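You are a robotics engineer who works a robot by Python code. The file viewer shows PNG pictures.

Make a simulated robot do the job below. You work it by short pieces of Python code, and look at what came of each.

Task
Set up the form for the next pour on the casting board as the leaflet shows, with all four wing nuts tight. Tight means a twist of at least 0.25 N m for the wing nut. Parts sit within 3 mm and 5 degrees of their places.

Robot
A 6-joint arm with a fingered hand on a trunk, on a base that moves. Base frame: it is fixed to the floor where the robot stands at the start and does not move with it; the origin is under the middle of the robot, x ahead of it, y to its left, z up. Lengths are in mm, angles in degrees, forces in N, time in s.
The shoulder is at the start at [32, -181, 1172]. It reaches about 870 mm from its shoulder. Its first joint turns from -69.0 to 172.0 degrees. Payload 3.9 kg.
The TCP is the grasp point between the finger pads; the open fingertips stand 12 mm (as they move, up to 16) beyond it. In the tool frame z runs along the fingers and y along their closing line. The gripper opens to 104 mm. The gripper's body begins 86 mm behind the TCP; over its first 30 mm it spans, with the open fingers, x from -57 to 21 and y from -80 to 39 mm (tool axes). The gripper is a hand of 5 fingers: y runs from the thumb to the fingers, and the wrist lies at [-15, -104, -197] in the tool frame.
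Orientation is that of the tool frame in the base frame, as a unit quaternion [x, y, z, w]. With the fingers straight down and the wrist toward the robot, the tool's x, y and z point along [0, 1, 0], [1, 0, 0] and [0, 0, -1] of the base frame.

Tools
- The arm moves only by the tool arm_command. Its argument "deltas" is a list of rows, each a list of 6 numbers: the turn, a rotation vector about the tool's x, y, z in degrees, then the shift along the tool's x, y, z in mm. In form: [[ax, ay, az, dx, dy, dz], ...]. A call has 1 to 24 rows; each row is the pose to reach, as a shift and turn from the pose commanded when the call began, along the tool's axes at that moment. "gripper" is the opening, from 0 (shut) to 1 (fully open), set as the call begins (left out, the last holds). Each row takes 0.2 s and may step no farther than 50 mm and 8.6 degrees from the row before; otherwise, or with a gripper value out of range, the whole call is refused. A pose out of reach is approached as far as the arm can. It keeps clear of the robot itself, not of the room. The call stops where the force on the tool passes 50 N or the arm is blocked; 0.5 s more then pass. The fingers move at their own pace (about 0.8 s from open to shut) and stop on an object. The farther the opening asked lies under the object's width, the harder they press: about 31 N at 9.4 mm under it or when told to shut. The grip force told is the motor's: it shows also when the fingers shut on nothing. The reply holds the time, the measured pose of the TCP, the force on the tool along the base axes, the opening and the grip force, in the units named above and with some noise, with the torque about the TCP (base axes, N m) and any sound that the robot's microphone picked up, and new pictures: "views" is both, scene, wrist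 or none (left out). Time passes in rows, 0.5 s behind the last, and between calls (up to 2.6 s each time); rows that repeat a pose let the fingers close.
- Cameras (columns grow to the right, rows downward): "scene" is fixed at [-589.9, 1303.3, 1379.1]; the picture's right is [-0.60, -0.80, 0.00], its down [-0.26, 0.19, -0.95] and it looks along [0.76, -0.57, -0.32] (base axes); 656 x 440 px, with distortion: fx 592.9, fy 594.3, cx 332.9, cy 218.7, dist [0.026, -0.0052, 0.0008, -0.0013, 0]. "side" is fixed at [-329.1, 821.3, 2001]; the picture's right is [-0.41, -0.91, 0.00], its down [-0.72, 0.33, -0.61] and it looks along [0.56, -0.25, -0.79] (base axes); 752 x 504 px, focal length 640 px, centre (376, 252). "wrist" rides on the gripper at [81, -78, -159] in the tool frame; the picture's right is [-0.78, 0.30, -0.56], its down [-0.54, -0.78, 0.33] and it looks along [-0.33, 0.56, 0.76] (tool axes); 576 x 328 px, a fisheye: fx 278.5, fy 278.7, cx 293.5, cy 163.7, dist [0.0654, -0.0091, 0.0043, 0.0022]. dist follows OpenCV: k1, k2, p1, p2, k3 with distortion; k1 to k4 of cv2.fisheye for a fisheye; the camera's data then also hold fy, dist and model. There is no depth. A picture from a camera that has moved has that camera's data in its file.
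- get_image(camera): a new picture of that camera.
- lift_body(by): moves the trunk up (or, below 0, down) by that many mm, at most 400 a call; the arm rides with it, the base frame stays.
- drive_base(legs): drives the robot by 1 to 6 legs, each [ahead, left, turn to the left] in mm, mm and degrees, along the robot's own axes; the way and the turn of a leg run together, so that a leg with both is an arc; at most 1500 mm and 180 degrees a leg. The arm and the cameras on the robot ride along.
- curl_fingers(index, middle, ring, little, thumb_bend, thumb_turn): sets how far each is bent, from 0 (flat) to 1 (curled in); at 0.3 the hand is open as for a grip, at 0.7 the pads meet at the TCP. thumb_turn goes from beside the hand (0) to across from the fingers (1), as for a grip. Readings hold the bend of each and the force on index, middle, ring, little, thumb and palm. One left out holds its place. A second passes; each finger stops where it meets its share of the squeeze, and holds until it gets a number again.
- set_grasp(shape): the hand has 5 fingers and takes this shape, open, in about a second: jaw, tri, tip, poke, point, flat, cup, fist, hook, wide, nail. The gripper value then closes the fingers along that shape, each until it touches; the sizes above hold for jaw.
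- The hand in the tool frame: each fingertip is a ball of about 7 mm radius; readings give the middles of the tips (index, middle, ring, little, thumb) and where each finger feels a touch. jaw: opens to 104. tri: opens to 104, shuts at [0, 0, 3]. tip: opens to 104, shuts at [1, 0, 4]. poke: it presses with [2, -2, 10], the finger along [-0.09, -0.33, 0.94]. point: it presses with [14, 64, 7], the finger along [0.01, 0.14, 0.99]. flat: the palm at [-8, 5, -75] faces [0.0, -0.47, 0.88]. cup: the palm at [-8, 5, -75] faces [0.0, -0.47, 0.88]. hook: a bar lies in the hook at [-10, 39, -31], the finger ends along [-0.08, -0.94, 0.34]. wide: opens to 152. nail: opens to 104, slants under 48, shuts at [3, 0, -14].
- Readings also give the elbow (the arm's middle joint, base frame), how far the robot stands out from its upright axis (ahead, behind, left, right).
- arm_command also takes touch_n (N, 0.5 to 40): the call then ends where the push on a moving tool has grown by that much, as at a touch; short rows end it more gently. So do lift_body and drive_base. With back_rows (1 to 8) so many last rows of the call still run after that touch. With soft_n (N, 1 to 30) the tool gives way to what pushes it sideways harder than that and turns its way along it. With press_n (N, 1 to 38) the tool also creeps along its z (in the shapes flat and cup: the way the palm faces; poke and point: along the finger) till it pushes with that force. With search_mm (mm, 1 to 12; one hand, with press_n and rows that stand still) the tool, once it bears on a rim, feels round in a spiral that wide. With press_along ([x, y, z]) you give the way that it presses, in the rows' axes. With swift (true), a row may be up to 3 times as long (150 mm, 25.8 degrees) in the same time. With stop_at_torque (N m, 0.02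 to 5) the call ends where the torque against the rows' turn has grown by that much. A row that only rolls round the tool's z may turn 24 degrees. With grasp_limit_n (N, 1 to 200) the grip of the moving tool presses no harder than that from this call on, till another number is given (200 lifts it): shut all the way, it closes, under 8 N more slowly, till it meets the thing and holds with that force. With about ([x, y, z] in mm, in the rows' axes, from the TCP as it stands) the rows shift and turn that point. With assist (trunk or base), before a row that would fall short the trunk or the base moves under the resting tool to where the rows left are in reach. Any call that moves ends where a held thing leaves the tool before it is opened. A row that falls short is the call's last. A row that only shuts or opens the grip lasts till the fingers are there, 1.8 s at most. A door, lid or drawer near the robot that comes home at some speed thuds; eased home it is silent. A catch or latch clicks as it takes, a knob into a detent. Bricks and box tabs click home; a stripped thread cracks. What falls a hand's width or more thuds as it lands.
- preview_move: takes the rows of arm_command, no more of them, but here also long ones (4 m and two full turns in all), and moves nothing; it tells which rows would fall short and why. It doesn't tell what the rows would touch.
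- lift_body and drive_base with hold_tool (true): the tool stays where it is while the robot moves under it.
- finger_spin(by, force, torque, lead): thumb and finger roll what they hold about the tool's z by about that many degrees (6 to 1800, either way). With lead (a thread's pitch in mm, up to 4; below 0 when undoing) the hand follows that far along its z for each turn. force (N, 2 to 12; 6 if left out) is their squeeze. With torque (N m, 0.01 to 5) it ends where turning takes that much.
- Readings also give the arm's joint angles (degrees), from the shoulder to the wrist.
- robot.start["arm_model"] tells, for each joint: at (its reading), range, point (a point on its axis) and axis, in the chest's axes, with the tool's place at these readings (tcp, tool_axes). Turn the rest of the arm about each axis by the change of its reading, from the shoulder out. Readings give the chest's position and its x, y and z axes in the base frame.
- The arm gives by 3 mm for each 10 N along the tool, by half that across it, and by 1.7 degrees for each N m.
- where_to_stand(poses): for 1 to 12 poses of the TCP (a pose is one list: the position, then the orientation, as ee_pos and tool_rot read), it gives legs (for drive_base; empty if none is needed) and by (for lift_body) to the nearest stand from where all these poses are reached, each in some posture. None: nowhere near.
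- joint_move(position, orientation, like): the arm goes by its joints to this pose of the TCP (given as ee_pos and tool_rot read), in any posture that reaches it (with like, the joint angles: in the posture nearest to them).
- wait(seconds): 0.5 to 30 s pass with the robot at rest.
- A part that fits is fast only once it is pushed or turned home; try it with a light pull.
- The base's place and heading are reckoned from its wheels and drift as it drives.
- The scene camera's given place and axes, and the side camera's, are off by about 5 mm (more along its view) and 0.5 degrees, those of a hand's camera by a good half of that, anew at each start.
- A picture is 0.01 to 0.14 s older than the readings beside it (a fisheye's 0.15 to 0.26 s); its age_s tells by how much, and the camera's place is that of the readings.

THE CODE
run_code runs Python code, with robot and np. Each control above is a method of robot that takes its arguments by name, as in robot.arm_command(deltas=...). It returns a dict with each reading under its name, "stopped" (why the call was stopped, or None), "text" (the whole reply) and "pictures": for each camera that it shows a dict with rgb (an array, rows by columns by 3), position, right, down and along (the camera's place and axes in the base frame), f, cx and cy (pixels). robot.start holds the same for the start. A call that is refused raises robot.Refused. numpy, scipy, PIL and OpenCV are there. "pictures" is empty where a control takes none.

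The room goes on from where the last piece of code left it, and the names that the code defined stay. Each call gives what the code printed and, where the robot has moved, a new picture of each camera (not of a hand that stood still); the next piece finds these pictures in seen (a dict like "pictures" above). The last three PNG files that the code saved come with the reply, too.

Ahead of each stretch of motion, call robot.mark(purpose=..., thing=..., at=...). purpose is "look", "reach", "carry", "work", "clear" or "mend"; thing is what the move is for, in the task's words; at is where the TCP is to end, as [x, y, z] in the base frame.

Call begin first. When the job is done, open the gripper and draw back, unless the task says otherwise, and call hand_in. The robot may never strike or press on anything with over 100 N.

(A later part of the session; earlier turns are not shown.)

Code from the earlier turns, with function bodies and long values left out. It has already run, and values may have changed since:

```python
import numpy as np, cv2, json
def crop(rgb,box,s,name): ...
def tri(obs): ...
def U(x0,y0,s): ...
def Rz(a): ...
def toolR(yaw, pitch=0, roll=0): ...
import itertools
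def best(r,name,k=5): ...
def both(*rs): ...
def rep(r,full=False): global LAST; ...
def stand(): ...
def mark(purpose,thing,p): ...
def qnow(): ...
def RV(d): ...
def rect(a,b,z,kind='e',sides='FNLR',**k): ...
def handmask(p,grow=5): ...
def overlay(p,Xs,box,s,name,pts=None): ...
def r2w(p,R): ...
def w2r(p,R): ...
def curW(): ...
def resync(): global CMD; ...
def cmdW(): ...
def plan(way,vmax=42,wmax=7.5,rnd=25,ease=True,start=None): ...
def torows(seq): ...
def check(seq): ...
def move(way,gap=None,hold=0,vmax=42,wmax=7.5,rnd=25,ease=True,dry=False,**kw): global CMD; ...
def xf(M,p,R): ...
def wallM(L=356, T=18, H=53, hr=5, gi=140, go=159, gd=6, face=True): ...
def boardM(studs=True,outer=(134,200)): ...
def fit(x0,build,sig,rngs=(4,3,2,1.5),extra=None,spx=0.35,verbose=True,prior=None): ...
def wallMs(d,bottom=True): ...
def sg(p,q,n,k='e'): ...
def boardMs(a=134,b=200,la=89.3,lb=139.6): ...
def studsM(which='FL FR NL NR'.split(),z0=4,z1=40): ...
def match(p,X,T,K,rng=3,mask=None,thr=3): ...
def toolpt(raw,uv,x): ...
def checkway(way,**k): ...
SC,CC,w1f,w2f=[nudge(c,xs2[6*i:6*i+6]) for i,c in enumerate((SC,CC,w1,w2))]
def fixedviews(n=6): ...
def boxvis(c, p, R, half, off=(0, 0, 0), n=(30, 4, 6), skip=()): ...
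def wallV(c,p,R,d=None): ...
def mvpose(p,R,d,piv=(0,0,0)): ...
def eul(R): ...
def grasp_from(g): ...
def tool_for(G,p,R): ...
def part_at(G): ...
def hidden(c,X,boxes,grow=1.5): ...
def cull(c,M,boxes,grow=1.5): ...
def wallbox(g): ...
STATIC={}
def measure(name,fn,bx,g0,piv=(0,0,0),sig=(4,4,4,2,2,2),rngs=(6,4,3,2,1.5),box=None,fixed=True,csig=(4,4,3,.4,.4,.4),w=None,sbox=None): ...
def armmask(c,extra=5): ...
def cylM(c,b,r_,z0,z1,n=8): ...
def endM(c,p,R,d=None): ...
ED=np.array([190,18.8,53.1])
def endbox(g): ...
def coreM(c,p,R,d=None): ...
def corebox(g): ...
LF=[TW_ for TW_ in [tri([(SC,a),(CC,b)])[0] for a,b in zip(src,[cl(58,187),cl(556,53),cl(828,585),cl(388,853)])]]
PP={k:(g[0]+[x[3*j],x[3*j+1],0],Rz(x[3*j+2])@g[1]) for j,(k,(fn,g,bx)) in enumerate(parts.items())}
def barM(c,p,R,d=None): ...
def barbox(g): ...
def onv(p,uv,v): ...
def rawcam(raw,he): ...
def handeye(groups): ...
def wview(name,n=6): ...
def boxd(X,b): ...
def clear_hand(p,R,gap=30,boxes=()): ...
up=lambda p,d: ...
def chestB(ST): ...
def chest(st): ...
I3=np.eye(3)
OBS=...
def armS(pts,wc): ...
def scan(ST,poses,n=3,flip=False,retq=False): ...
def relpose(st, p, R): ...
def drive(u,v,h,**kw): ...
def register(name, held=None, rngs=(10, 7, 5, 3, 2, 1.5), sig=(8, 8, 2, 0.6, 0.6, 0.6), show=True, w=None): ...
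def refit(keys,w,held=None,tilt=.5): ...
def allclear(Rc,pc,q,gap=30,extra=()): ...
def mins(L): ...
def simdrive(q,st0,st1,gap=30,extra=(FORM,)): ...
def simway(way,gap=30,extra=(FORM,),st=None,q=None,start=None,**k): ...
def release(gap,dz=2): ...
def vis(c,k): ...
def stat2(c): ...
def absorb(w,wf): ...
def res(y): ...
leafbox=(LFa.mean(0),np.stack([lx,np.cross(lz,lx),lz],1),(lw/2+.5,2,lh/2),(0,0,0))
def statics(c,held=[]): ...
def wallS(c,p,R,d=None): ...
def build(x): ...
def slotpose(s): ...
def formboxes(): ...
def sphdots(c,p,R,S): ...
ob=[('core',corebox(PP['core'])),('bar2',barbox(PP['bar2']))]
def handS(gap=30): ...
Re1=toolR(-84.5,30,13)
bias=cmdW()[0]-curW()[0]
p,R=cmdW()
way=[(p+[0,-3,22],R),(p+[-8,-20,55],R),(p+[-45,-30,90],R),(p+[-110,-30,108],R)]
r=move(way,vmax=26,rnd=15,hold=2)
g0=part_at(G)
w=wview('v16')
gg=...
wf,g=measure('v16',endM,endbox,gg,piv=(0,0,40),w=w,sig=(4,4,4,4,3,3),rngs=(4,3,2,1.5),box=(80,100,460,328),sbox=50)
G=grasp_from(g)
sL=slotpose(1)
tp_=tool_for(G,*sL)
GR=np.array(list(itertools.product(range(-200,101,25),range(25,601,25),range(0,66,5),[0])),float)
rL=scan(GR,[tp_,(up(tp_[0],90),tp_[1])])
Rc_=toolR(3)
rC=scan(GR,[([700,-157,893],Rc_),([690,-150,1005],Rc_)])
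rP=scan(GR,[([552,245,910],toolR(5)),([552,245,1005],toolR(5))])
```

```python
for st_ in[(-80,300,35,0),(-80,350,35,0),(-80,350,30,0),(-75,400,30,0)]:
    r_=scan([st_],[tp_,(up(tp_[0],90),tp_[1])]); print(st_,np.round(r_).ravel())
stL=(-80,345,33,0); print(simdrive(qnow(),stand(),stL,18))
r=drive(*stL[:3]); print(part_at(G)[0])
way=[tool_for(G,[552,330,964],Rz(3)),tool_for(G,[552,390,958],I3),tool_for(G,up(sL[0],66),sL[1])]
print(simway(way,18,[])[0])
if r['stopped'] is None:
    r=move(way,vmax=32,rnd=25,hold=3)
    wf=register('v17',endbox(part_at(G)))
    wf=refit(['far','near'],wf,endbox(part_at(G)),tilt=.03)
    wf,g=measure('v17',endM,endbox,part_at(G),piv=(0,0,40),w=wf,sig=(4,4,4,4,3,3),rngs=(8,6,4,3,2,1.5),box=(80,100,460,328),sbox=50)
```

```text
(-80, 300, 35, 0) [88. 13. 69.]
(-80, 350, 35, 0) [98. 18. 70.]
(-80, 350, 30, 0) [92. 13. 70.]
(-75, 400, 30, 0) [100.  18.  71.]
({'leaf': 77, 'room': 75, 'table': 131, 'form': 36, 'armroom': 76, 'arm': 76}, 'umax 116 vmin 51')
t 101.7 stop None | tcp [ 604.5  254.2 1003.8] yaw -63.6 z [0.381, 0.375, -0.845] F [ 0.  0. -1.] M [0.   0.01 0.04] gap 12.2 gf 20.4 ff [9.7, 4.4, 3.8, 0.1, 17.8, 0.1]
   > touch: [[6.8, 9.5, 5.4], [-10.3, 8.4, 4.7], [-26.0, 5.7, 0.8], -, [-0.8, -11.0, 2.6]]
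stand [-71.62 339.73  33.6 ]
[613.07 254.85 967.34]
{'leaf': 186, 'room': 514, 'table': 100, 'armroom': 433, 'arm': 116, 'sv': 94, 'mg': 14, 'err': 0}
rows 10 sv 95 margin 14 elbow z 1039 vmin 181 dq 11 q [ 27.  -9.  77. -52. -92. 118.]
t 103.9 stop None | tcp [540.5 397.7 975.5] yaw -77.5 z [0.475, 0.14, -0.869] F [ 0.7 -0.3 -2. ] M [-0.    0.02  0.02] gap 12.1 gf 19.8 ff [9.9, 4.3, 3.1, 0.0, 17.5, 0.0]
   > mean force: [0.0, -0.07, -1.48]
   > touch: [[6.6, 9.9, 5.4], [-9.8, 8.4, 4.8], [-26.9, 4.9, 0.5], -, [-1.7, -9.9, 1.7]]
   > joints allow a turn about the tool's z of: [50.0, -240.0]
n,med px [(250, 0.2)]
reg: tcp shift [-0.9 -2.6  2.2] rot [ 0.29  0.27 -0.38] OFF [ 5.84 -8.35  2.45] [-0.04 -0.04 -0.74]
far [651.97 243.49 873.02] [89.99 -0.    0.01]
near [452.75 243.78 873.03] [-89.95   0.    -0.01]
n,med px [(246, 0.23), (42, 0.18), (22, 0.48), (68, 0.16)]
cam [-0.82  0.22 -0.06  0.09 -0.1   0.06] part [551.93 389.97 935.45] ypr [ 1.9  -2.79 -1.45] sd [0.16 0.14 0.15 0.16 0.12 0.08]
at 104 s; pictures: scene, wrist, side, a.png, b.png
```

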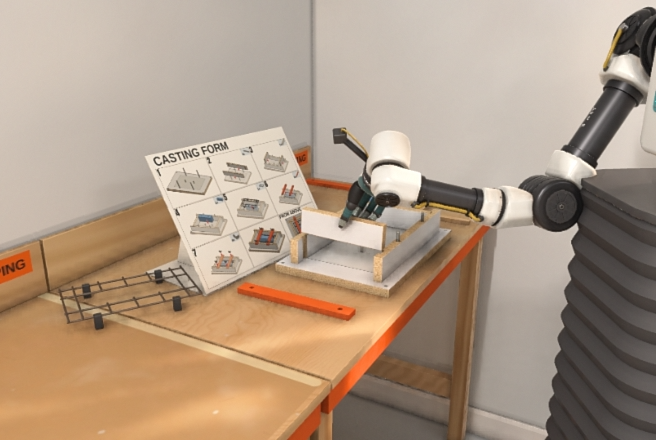

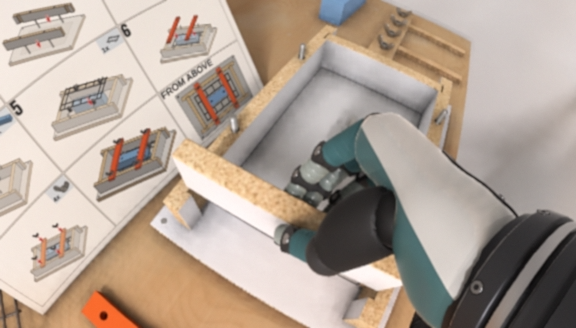

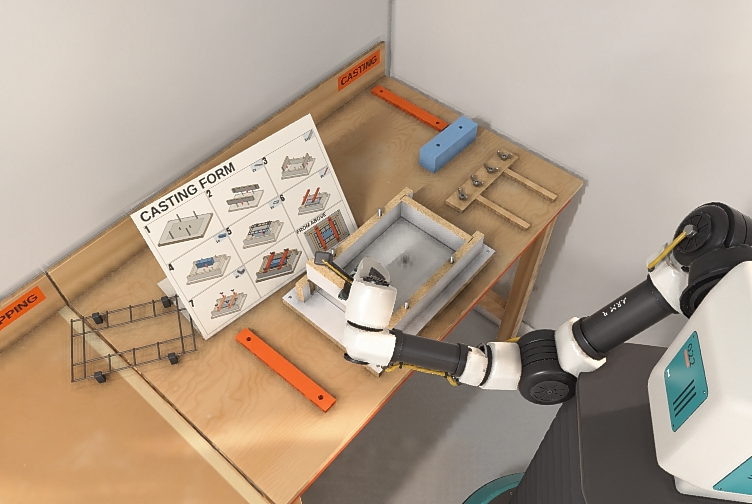

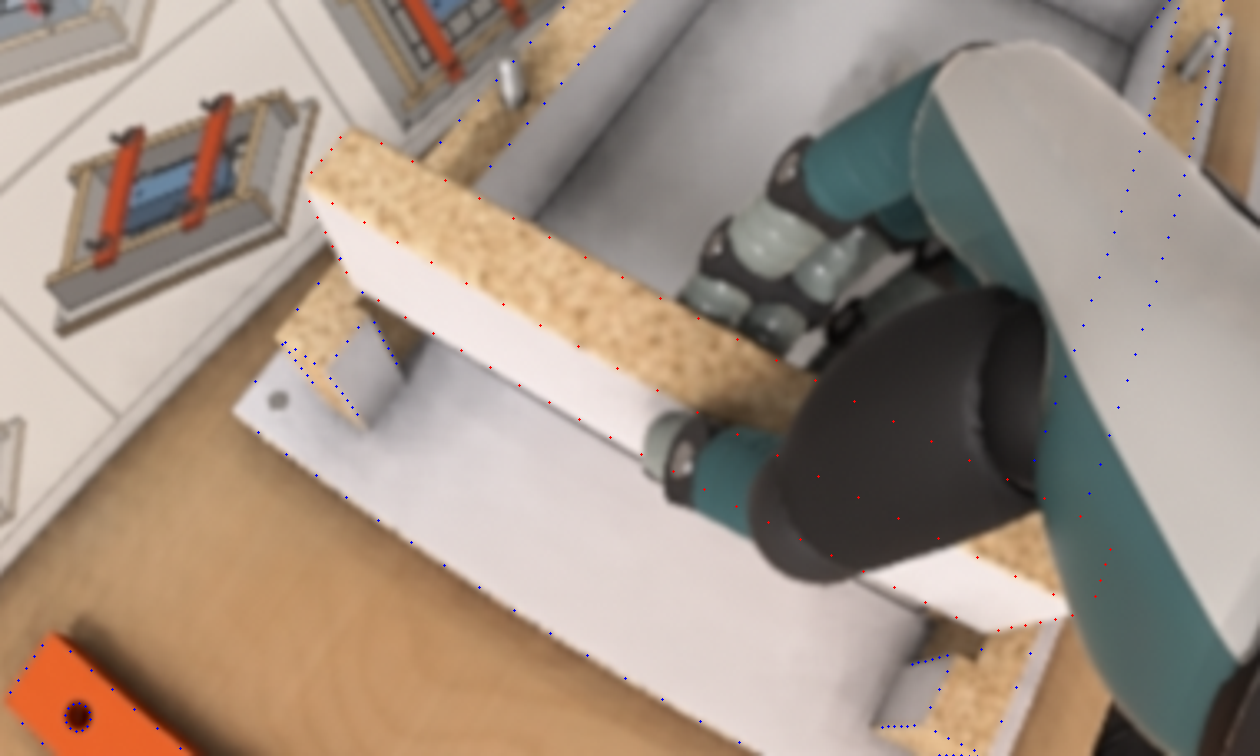

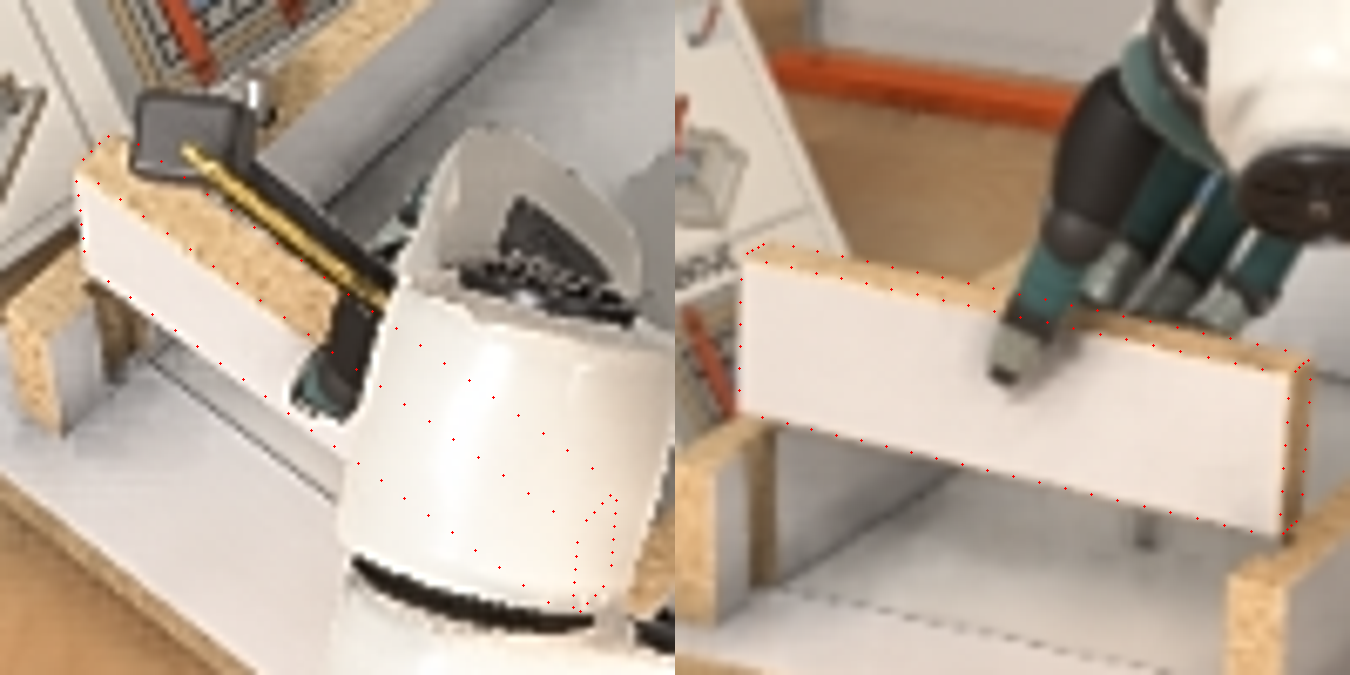

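```python
s18,c18=fixedviews()
# did the held wall cross the leaflet on that drive?
def boxpts(b,n=(9,2,3)):
    p,R,half,off=b; g_=np.stack(np.meshgrid(*[np.linspace(-h,h,k) for h,k in zip(half,n)],indexing='ij'),-1).reshape(-1,3); return (g_+np.array(off))@R.T+p
for s in (0,.05,.1,.15,.2,.3):
    print(s,boxd(boxpts(endbox((np.array([763.8,-192.2,965.7])+s*np.array([-151,447,0]),Rz(13*s))),(30,2,4)),leafbox).min().round(1))
crop(s18['rgb'],(60,100,380,400),4,'a.png'); crop(c18['rgb'],(50,115,330,340),4.6,'b.png')
```

```text
0 53.8
0.05 30.6
0.1 7.2
0.15 -0.5
0.2 2.4
0.3 14.4
at 104 s; pictures: a.png, b.png
```

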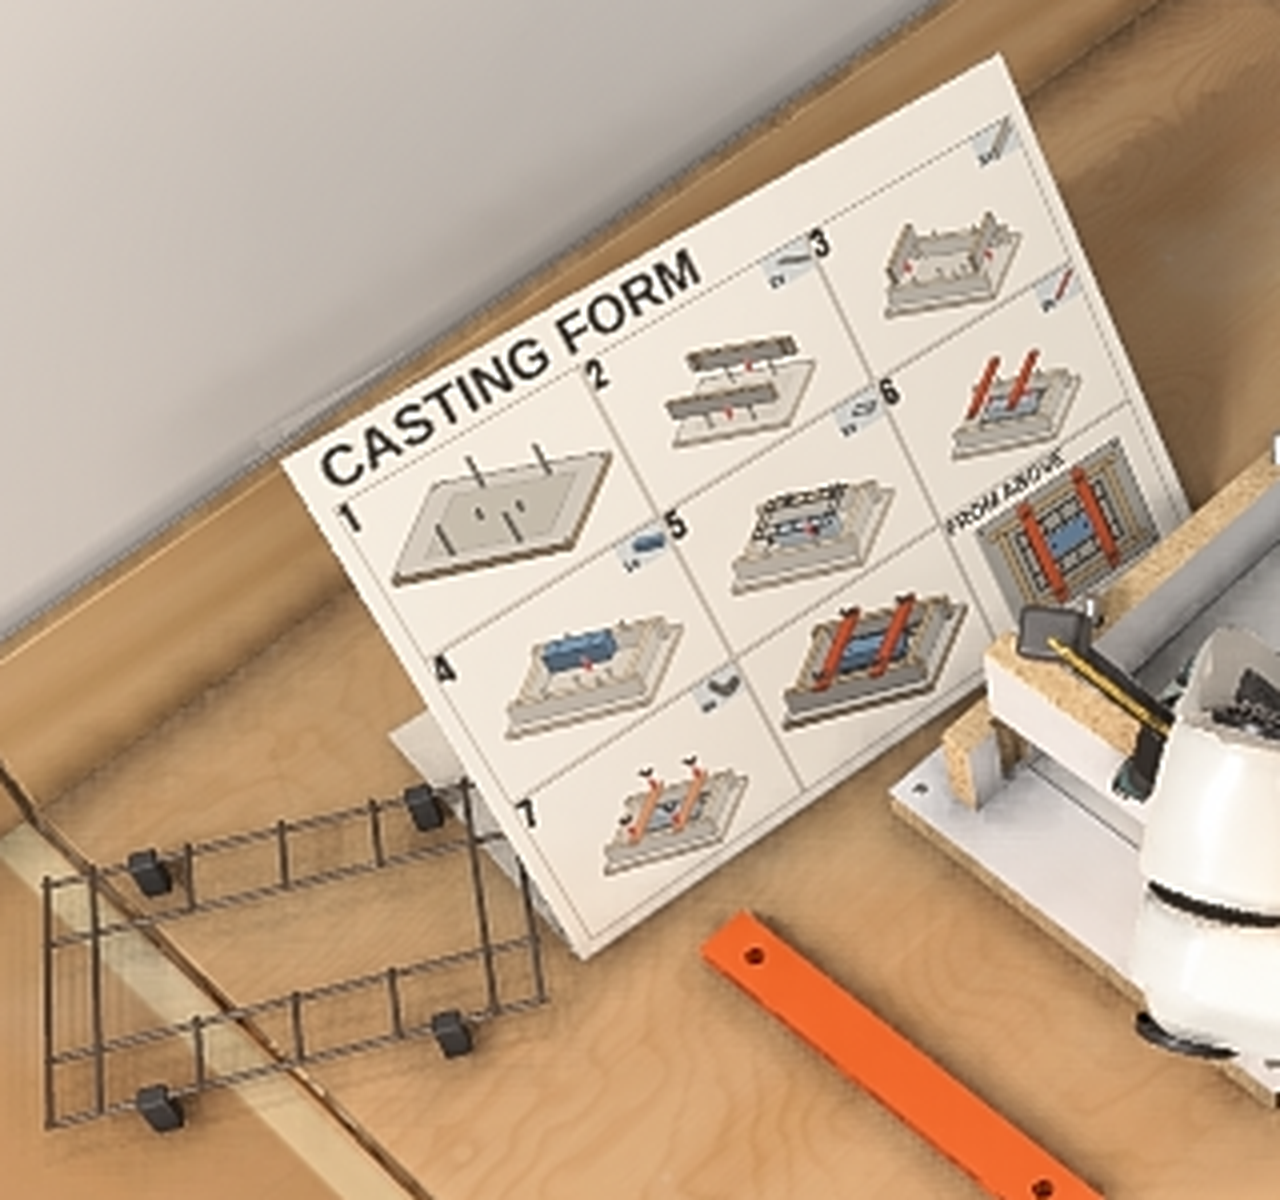

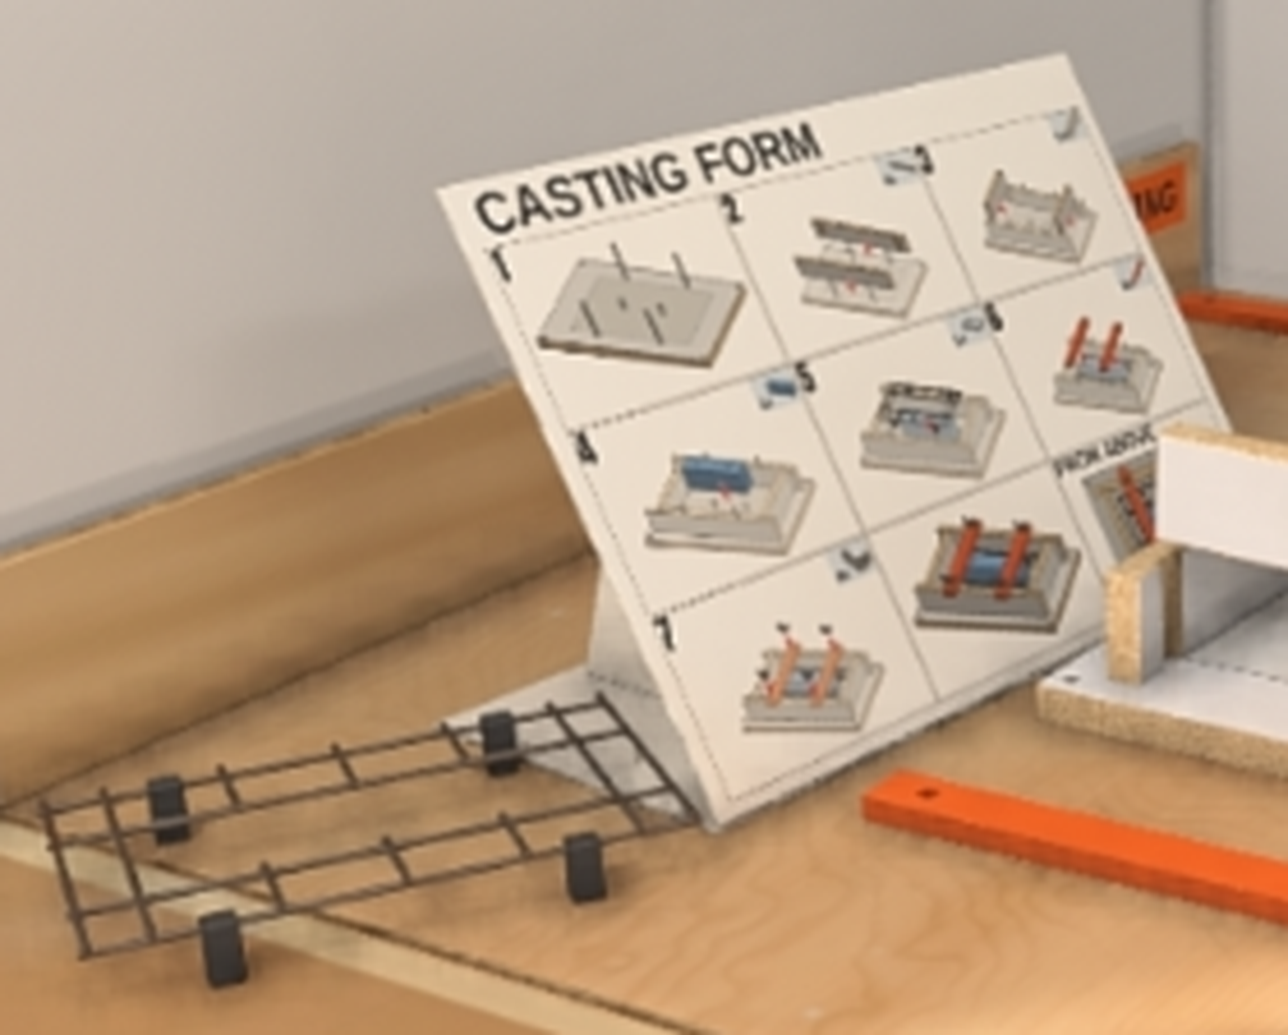

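```python
ka,kb=U(60,100,4),U(50,115,4.6)
LF0=np.array(LF); leafbox0=leafbox
new={}
for n,a,b in[('TL',(281,459),(437,188)),('TR',(998,53),(1063,53)),('BL',(586,957),(712,830)),('baseBL',(389,735),(435,722)),
  ('ch_a',(147,863),(166,783)),('ch_b',(422,797),(496,718)),('ch_c',(451,1024),(583,840)),('ch_d',(157,1098),(221,918)),
  ('m_a',(48,883),(46,806)),('m_b',(469,787),(601,699)),('m_c',(544,997),(694,820)),('m_d',(50,1124),(85,955))]:
    X,e=tri([(SC,ka(*a)),(CC,kb(*b))]); new[n]=X; print(n,X,e)
def rigid2(A,Bp):
    a=A[:,:2]-A[:,:2].mean(0); b=Bp[:,:2]-Bp[:,:2].mean(0); th=np.degrees(np.arctan2((a[:,0]*b[:,1]-a[:,1]*b[:,0]).sum(),(a*b).sum())); R=Rz(th); t=Bp.mean(0)-R@A.mean(0); t[2]=0; return R,t,th
Rl,tl,th=rigid2(LF0[[0,1,3]],np.array([new['TL'],new['TR'],new['BL']])); print(th,LF0@Rl.T+tl,'shift',(Rl@LF0.mean(0)+tl-LF0.mean(0)))
leafbox=(Rl@leafbox0[0]+tl,Rl@leafbox0[1],leafbox0[2],leafbox0[3]); OBS[-1]=leafbox
print(clear_hand(*tool_for(G,*sL),30), boxd(boxpts(endbox(sL)),leafbox).min())
```

```text
TL [ 887.28  595.75 1118.81] [array([-0., -0.]), array([0., 0.])]
TR [ 837.65  180.67 1119.62] [array([0.1, 0. ]), array([-0.1, -0. ])]
BL [743.27 610.36 853.49] [array([-0.9, -0.3]), array([1. , 0.3])]
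baseBL [926.18 591.18 858.67] [array([-0.2, -0.1]), array([0.2, 0.1])]
ch_a [939.09 728.11 880.33] [array([-0.7, -0.2]), array([0.7, 0.2])]
ch_b [865.44 610.56 880.6 ] [array([-0.7, -0.2]), array([0.7, 0.3])]
ch_c [747.24 684.44 880.03] [array([-0.6, -0.2]), array([0.6, 0.2])]
ch_d [821.45 802.25 880.53] [array([-0.6, -0.1]), array([0.6, 0.2])]
m_a [965.54 767.53 880.52] [array([-0.1, -0. ]), array([0.1, 0. ])]
m_b [833.23 589.96 892.5 ] [array([3.8, 1.3]), array([-3.7, -1.4])]
m_c [725.14 643.86 877.32] [array([-0.1, -0. ]), array([0.1, 0. ])]
m_d [849.33 842.87 877.35] [array([0.1, 0. ]), array([-0.1, -0. ])]
-8.705909653857594 [[ 888.26  597.1  1119.24]
 [ 837.66  178.38 1120.08]
 [ 687.16  192.82  859.1 ]
 [ 742.28  611.3   856.7 ]] shift [-52.56 312.61   0.  ]
{'leaf': 149, 'room': 666, 'table': 34} 65.56215443593663
at 104 s; pictures: none, as the robot has not moved
```

```python
wf,g=measure('v17',endM,endbox,g,piv=(0,0,40),w=wf,rngs=(2,1.5),box=(80,100,460,328),sbox=50)
G=grasp_from(g); sL=slotpose(1); print(sL[0],eul(sL[1]))
r=move([tool_for(G,up(sL[0],58.5),sL[1])],vmax=4,wmax=1.5,hold=3)
wf,g=measure('v18',endM,endbox,part_at(G),piv=(0,0,40),rngs=(4,3,2,1.5),box=(80,100,460,328),sbox=50)
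```

```text
n,med px [(245, 0.23), (42, 0.18), (22, 0.48), (68, 0.15)]
cam [-0.01  0.01 -0.    0.   -0.    0.  ] part [551.94 389.98 935.44] ypr [ 1.9  -2.8  -1.45] sd [0.16 0.14 0.15 0.16 0.12 0.08]
[552.3  392.88 873.  ] [-0.08  0.    0.  ]
rows 7 sv 105 margin 14 elbow z 1061 vmin 334 dq 1 q [ 30.  -8.  74. -48. -95. 119.]
t 105.3 stop None | tcp [542.7 400.9 971.9] yaw -79.6 z [0.439, 0.146, -0.886] F [-0.5 -0.6 -1.5] M [-0.03  0.05 -0.01] gap 12.1 gf 20.0 ff [10.3, 4.3, 2.6, 0.0, 17.3, 0.0]
   > mean force: [0.07, -0.22, -1.16]
   > touch: [[7.0, 10.5, 4.3], [-10.8, 8.2, 5.4], [-26.7, 4.4, 0.7], -, [-1.1, -10.2, 2.1]]
   > joints allow a turn about the tool's z of: [40.0, -240.0]
n,med px [(245, 0.2), (43, 0.19), (21, 0.16), (67, 0.16)]
cam [ 0.59 -1.55  0.77 -0.26  0.   -0.21] part [553.13 393.58 931.98] ypr [-0.51  0.06  0.68] sd [0.17 0.12 0.16 0.15 0.15 0.07]
at 105 s; pictures: scene, wrist, side, a.png, b.png
```

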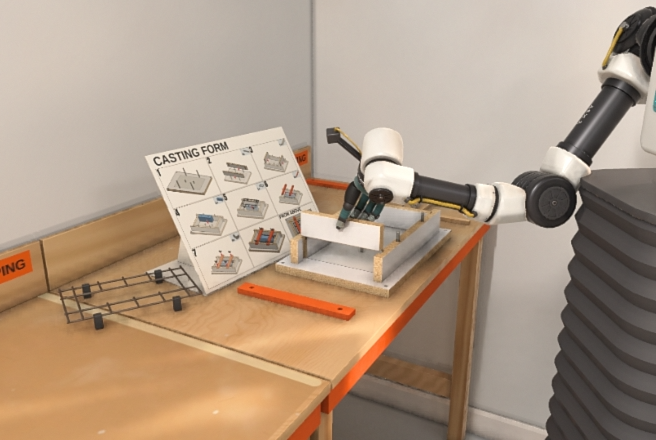

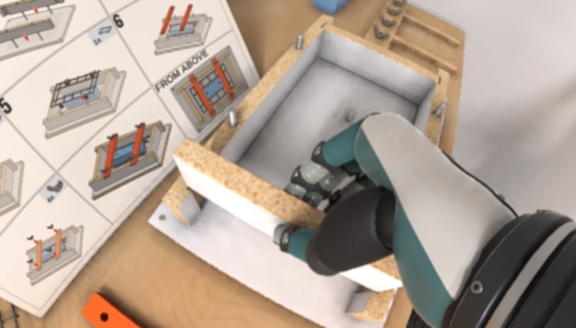

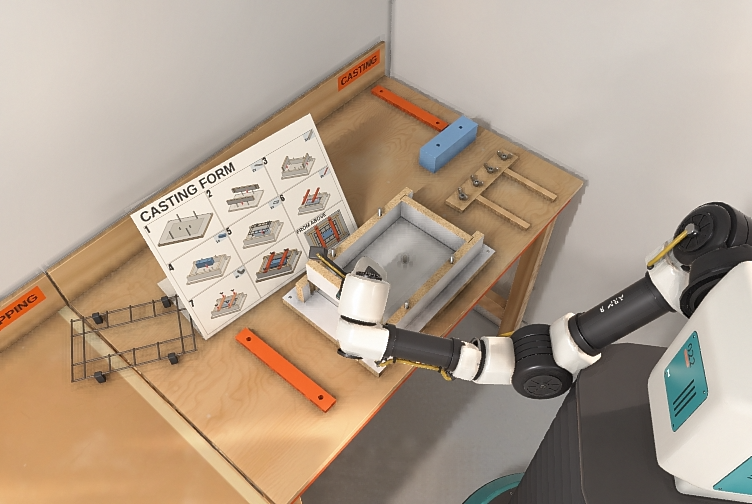

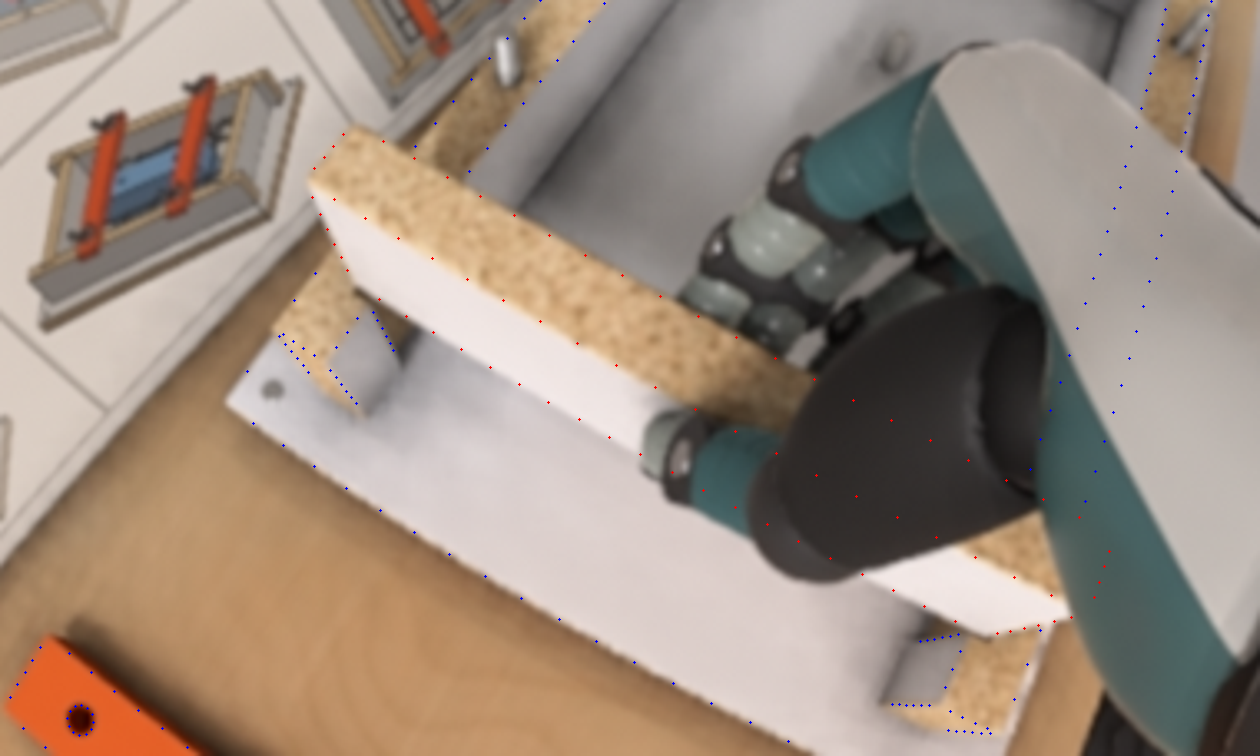

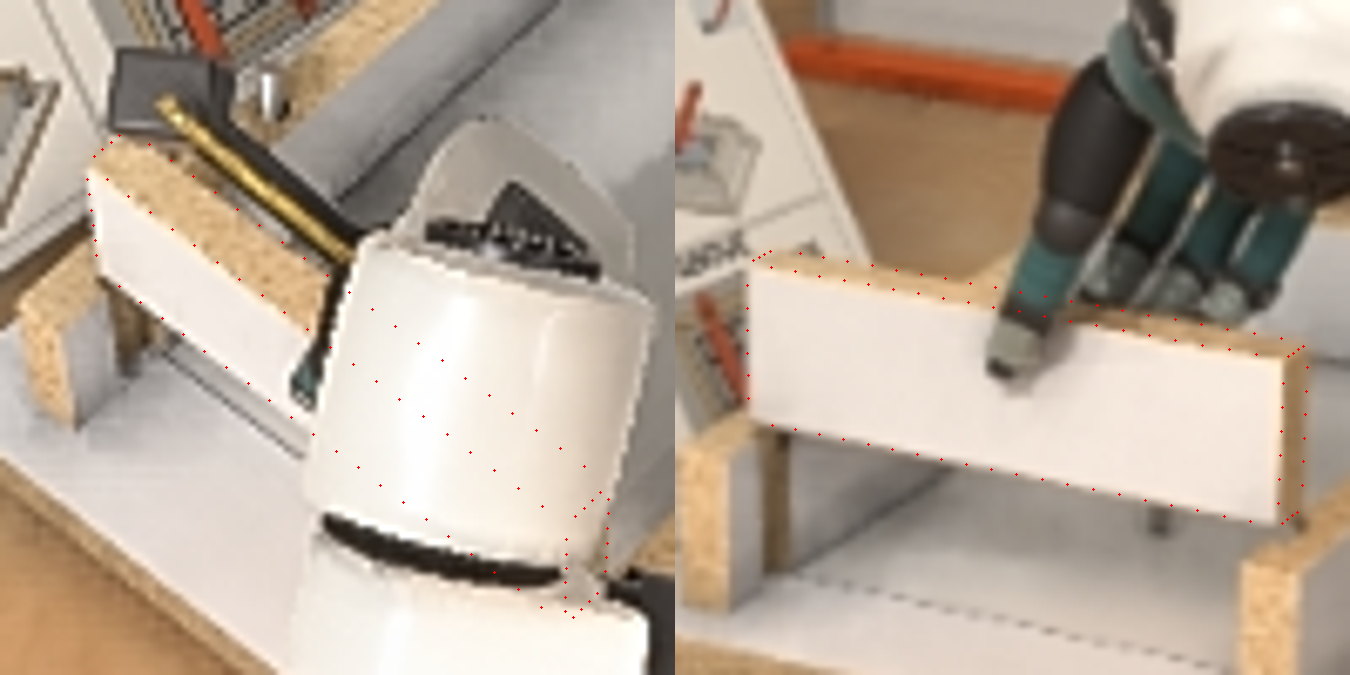

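```python
G=grasp_from(g); sL=(np.array([552.3,393.2,873.]),Rz(-0.08))
r=move([tool_for(G,up(sL[0],56),sL[1]),tool_for(G,up(sL[0],42),sL[1])],vmax=2.2,wmax=.5,rnd=0,ease=False,touch_n=3)
if r['stopped'] is None and abs(r['wrist_force'][2]+1.4)<2:
    r=move([tool_for(G,up(sL[0],-2),sL[1])],vmax=5,ease=False,touch_n=5)
print(part_at(G)[0])
```

```text
rows 8 sv 102 margin 15 elbow z 1064 vmin 333 dq 1 q [ 29.  -8.  72. -49. -93. 120.]
t 107.3 stop None | tcp [540.4 399.7 953.9] yaw -79.5 z [0.442, 0.139, -0.886] F [-1.1  0.1  0.7] M [-0.01 -0.1  -0.04] gap 12.2 gf 19.8 ff [11.4, 3.7, 2.2, 0.1, 17.5, 0.1]
   > touch: [[6.3, 10.7, 4.3], [-10.8, 7.4, 4.0], [-25.7, 4.3, 0.2], -, [-0.8, -10.7, 2.4]]
   > joints allow a turn about the tool's z of: [50.0, -250.0]
[552.3 393.2 915. ]
at 107 s; pictures: scene, wrist, side
```

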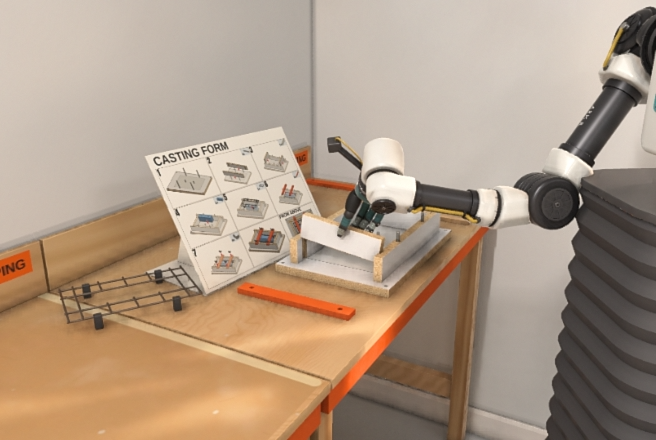

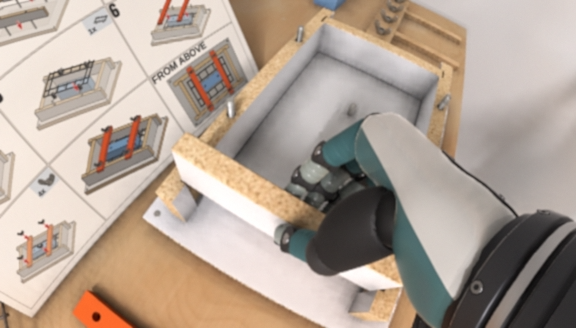

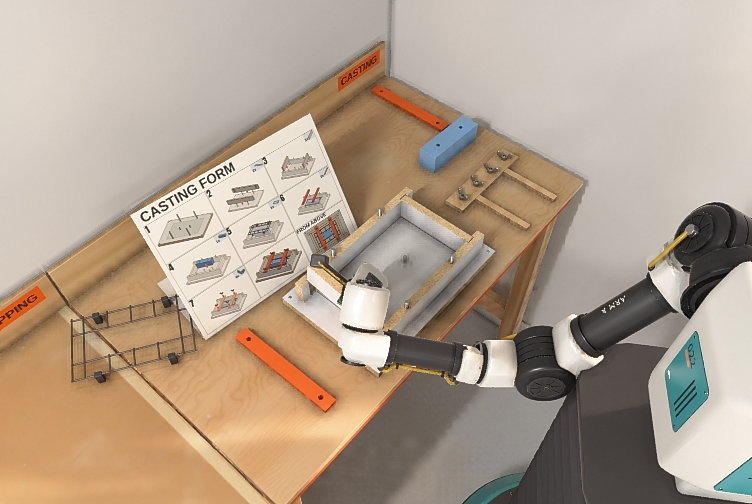

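```python
g0=mvpose(*part_at(G),np.array([0,0,0,0,-5.,0]),(0,0,40))
wf,g=measure('v19',endM,endbox,g0,piv=(0,0,40),sig=(3,3,3,3,4,3),rngs=(6,4,3,2,1.5),box=(140,100,280,240),sbox=50)
for s in(1,-1): print([(g[0]+g[1]@np.array([s*ED[0]/2,t*ED[1]/2,0])).round(1) for t in(1,-1)])
crop(wf['rgb'],(150,120,250,220),10,'c.png')
```

```text
n,med px [(235, 0.33), (43, 0.15), (15, 0.44), (61, 0.16)]
cam [-0.98 -0.44  1.75 -0.1  -0.2  -0.03] part [555.21 393.19 915.99] ypr [-0.09 -7.1   0.73] sd [0.18 0.15 0.16 0.15 0.14 0.08]
[array([648.4, 401.9, 927.7]), array([648.4, 384.2, 927.5])]
[array([462. , 402.2, 904.5]), array([462. , 384.5, 904.3])]
at 107 s; pictures: a.png, b.png, c.png
```

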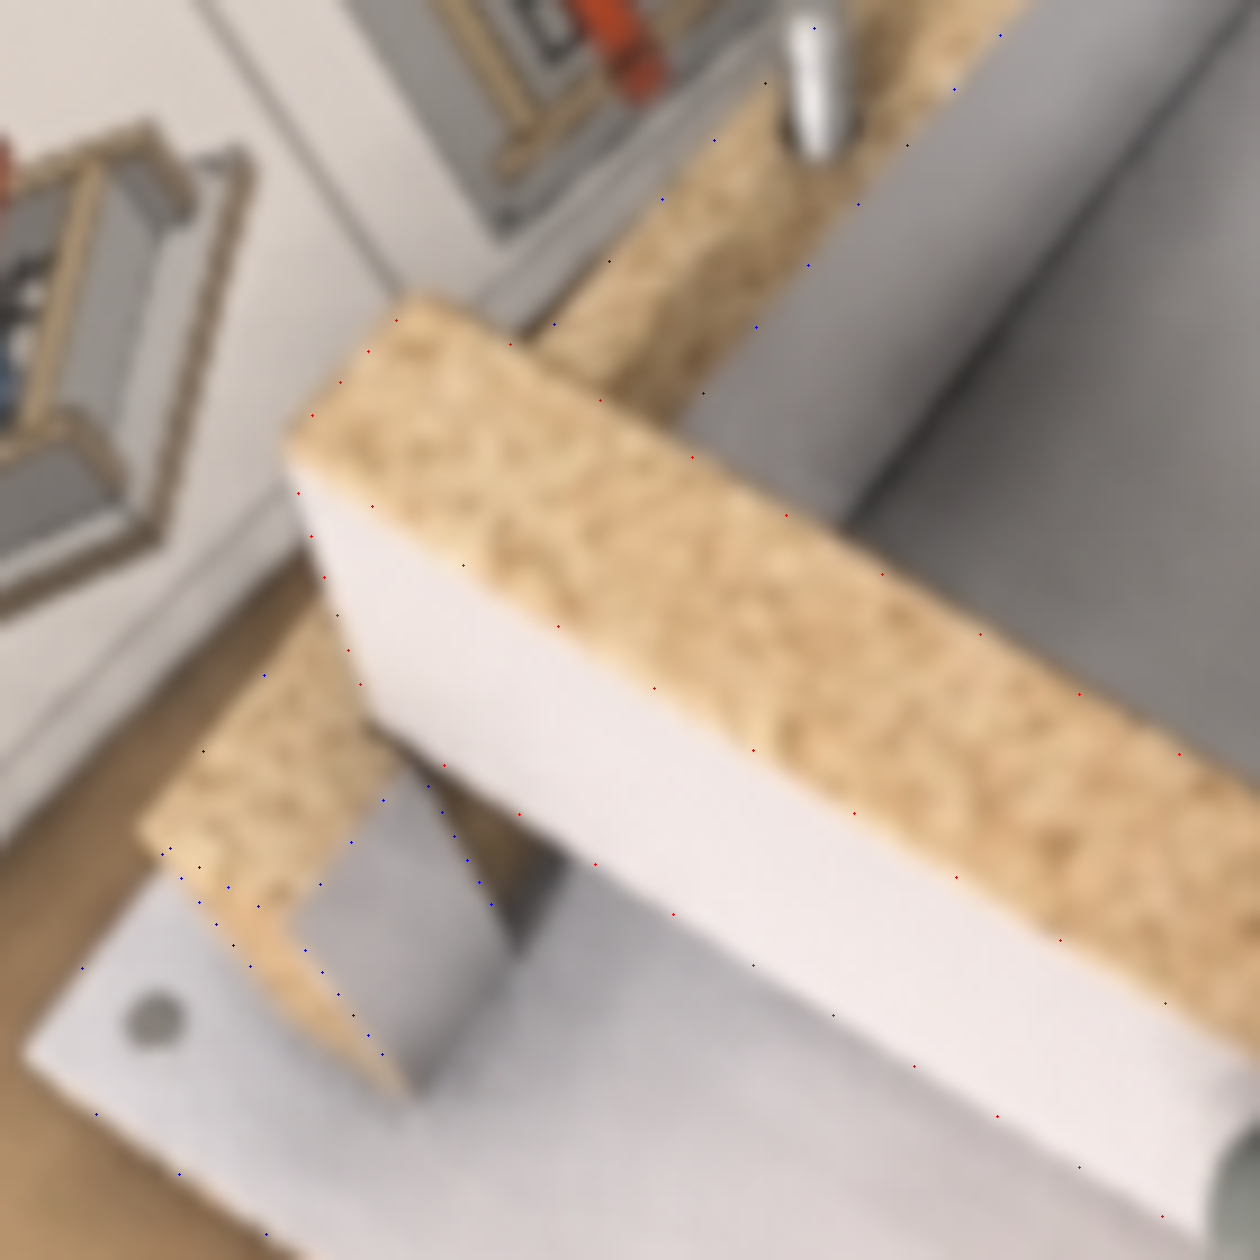

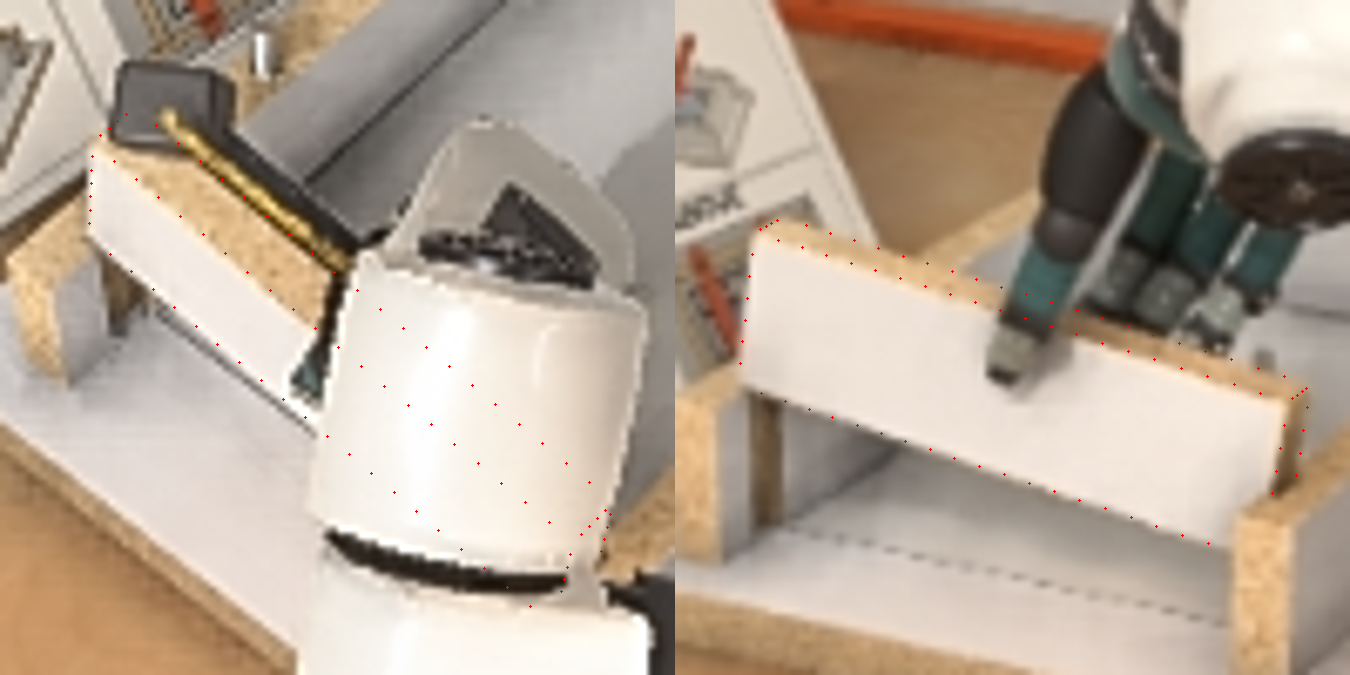

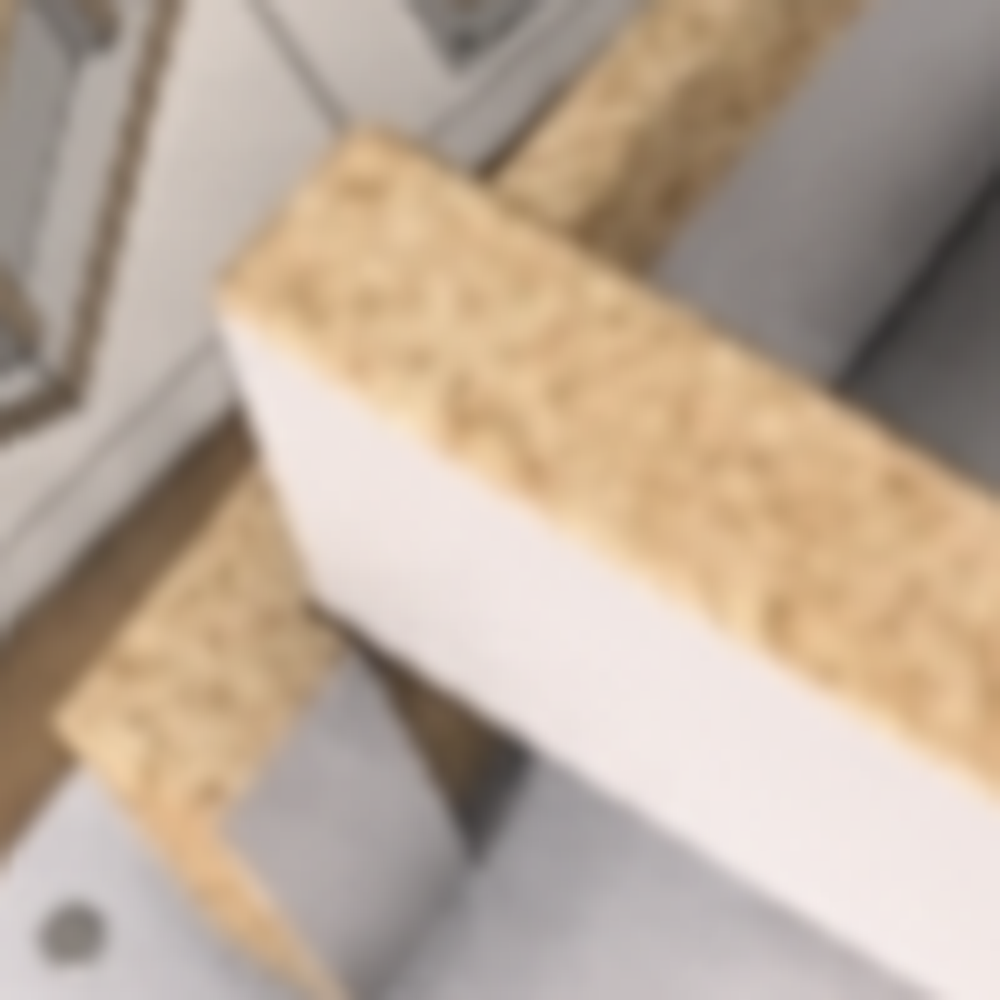

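```python
mark('mend','left end wall',tool_for(G,*sL)[0])
G=grasp_from(g); sL=(np.array([552.3,394.2,873.]),Rz(-0.05))
r=move([tool_for(G,[552.6,394.2,927],sL[1]@RV([0,-1.2,0]))],vmax=4,wmax=1.6,hold=3)
wf,g=measure('v20',endM,endbox,part_at(G),piv=(0,0,40),rngs=(4,3,2,1.5),box=(140,100,280,240),sbox=50)
for s in(1,-1): print([(g[0]+g[1]@np.array([s*ED[0]/2,t*ED[1]/2,0])).round(1) for t in(1,-1)])
```

```text
rows 8 sv 101 margin 15 elbow z 1065 vmin 334 dq 1 q [ 33.  -7.  69. -45. -99. 116.]
t 108.9 stop None | tcp [544.1 400.5 966.2] yaw -79.6 z [0.349, 0.12, -0.93] F [-0.4 -0.7 -1.7] M [0.07 0.02 0.01] gap 12.8 gf 19.8 ff [11.0, 3.9, 2.1, 0.1, 16.9, 0.1]
   > mean force: [-0.18, -0.25, -1.12]
   > touch: [[5.9, 9.5, 4.1], [-11.7, 8.1, 4.2], [-26.0, 5.1, 0.5], -, [0.2, -10.1, 2.2]]
   > joints allow a turn about the tool's z of: [40.0, -240.0]
n,med px [(234, 0.27), (44, 0.19), (9, 0.37), (64, 0.21)]
cam [-3.16 -1.74  0.08 -0.07 -0.32 -0.04] part [553.43 393.77 925.48] ypr [-0.32  1.38  0.44] sd [0.17 0.14 0.16 0.15 0.13 0.07]
[array([647.4, 402.1, 923.3]), array([647.3, 384.4, 923.1])]
[array([459.6, 403.1, 927.8]), array([459.5, 385.5, 927.7])]
at 109 s; pictures: scene, wrist, side, a.png, b.png
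```

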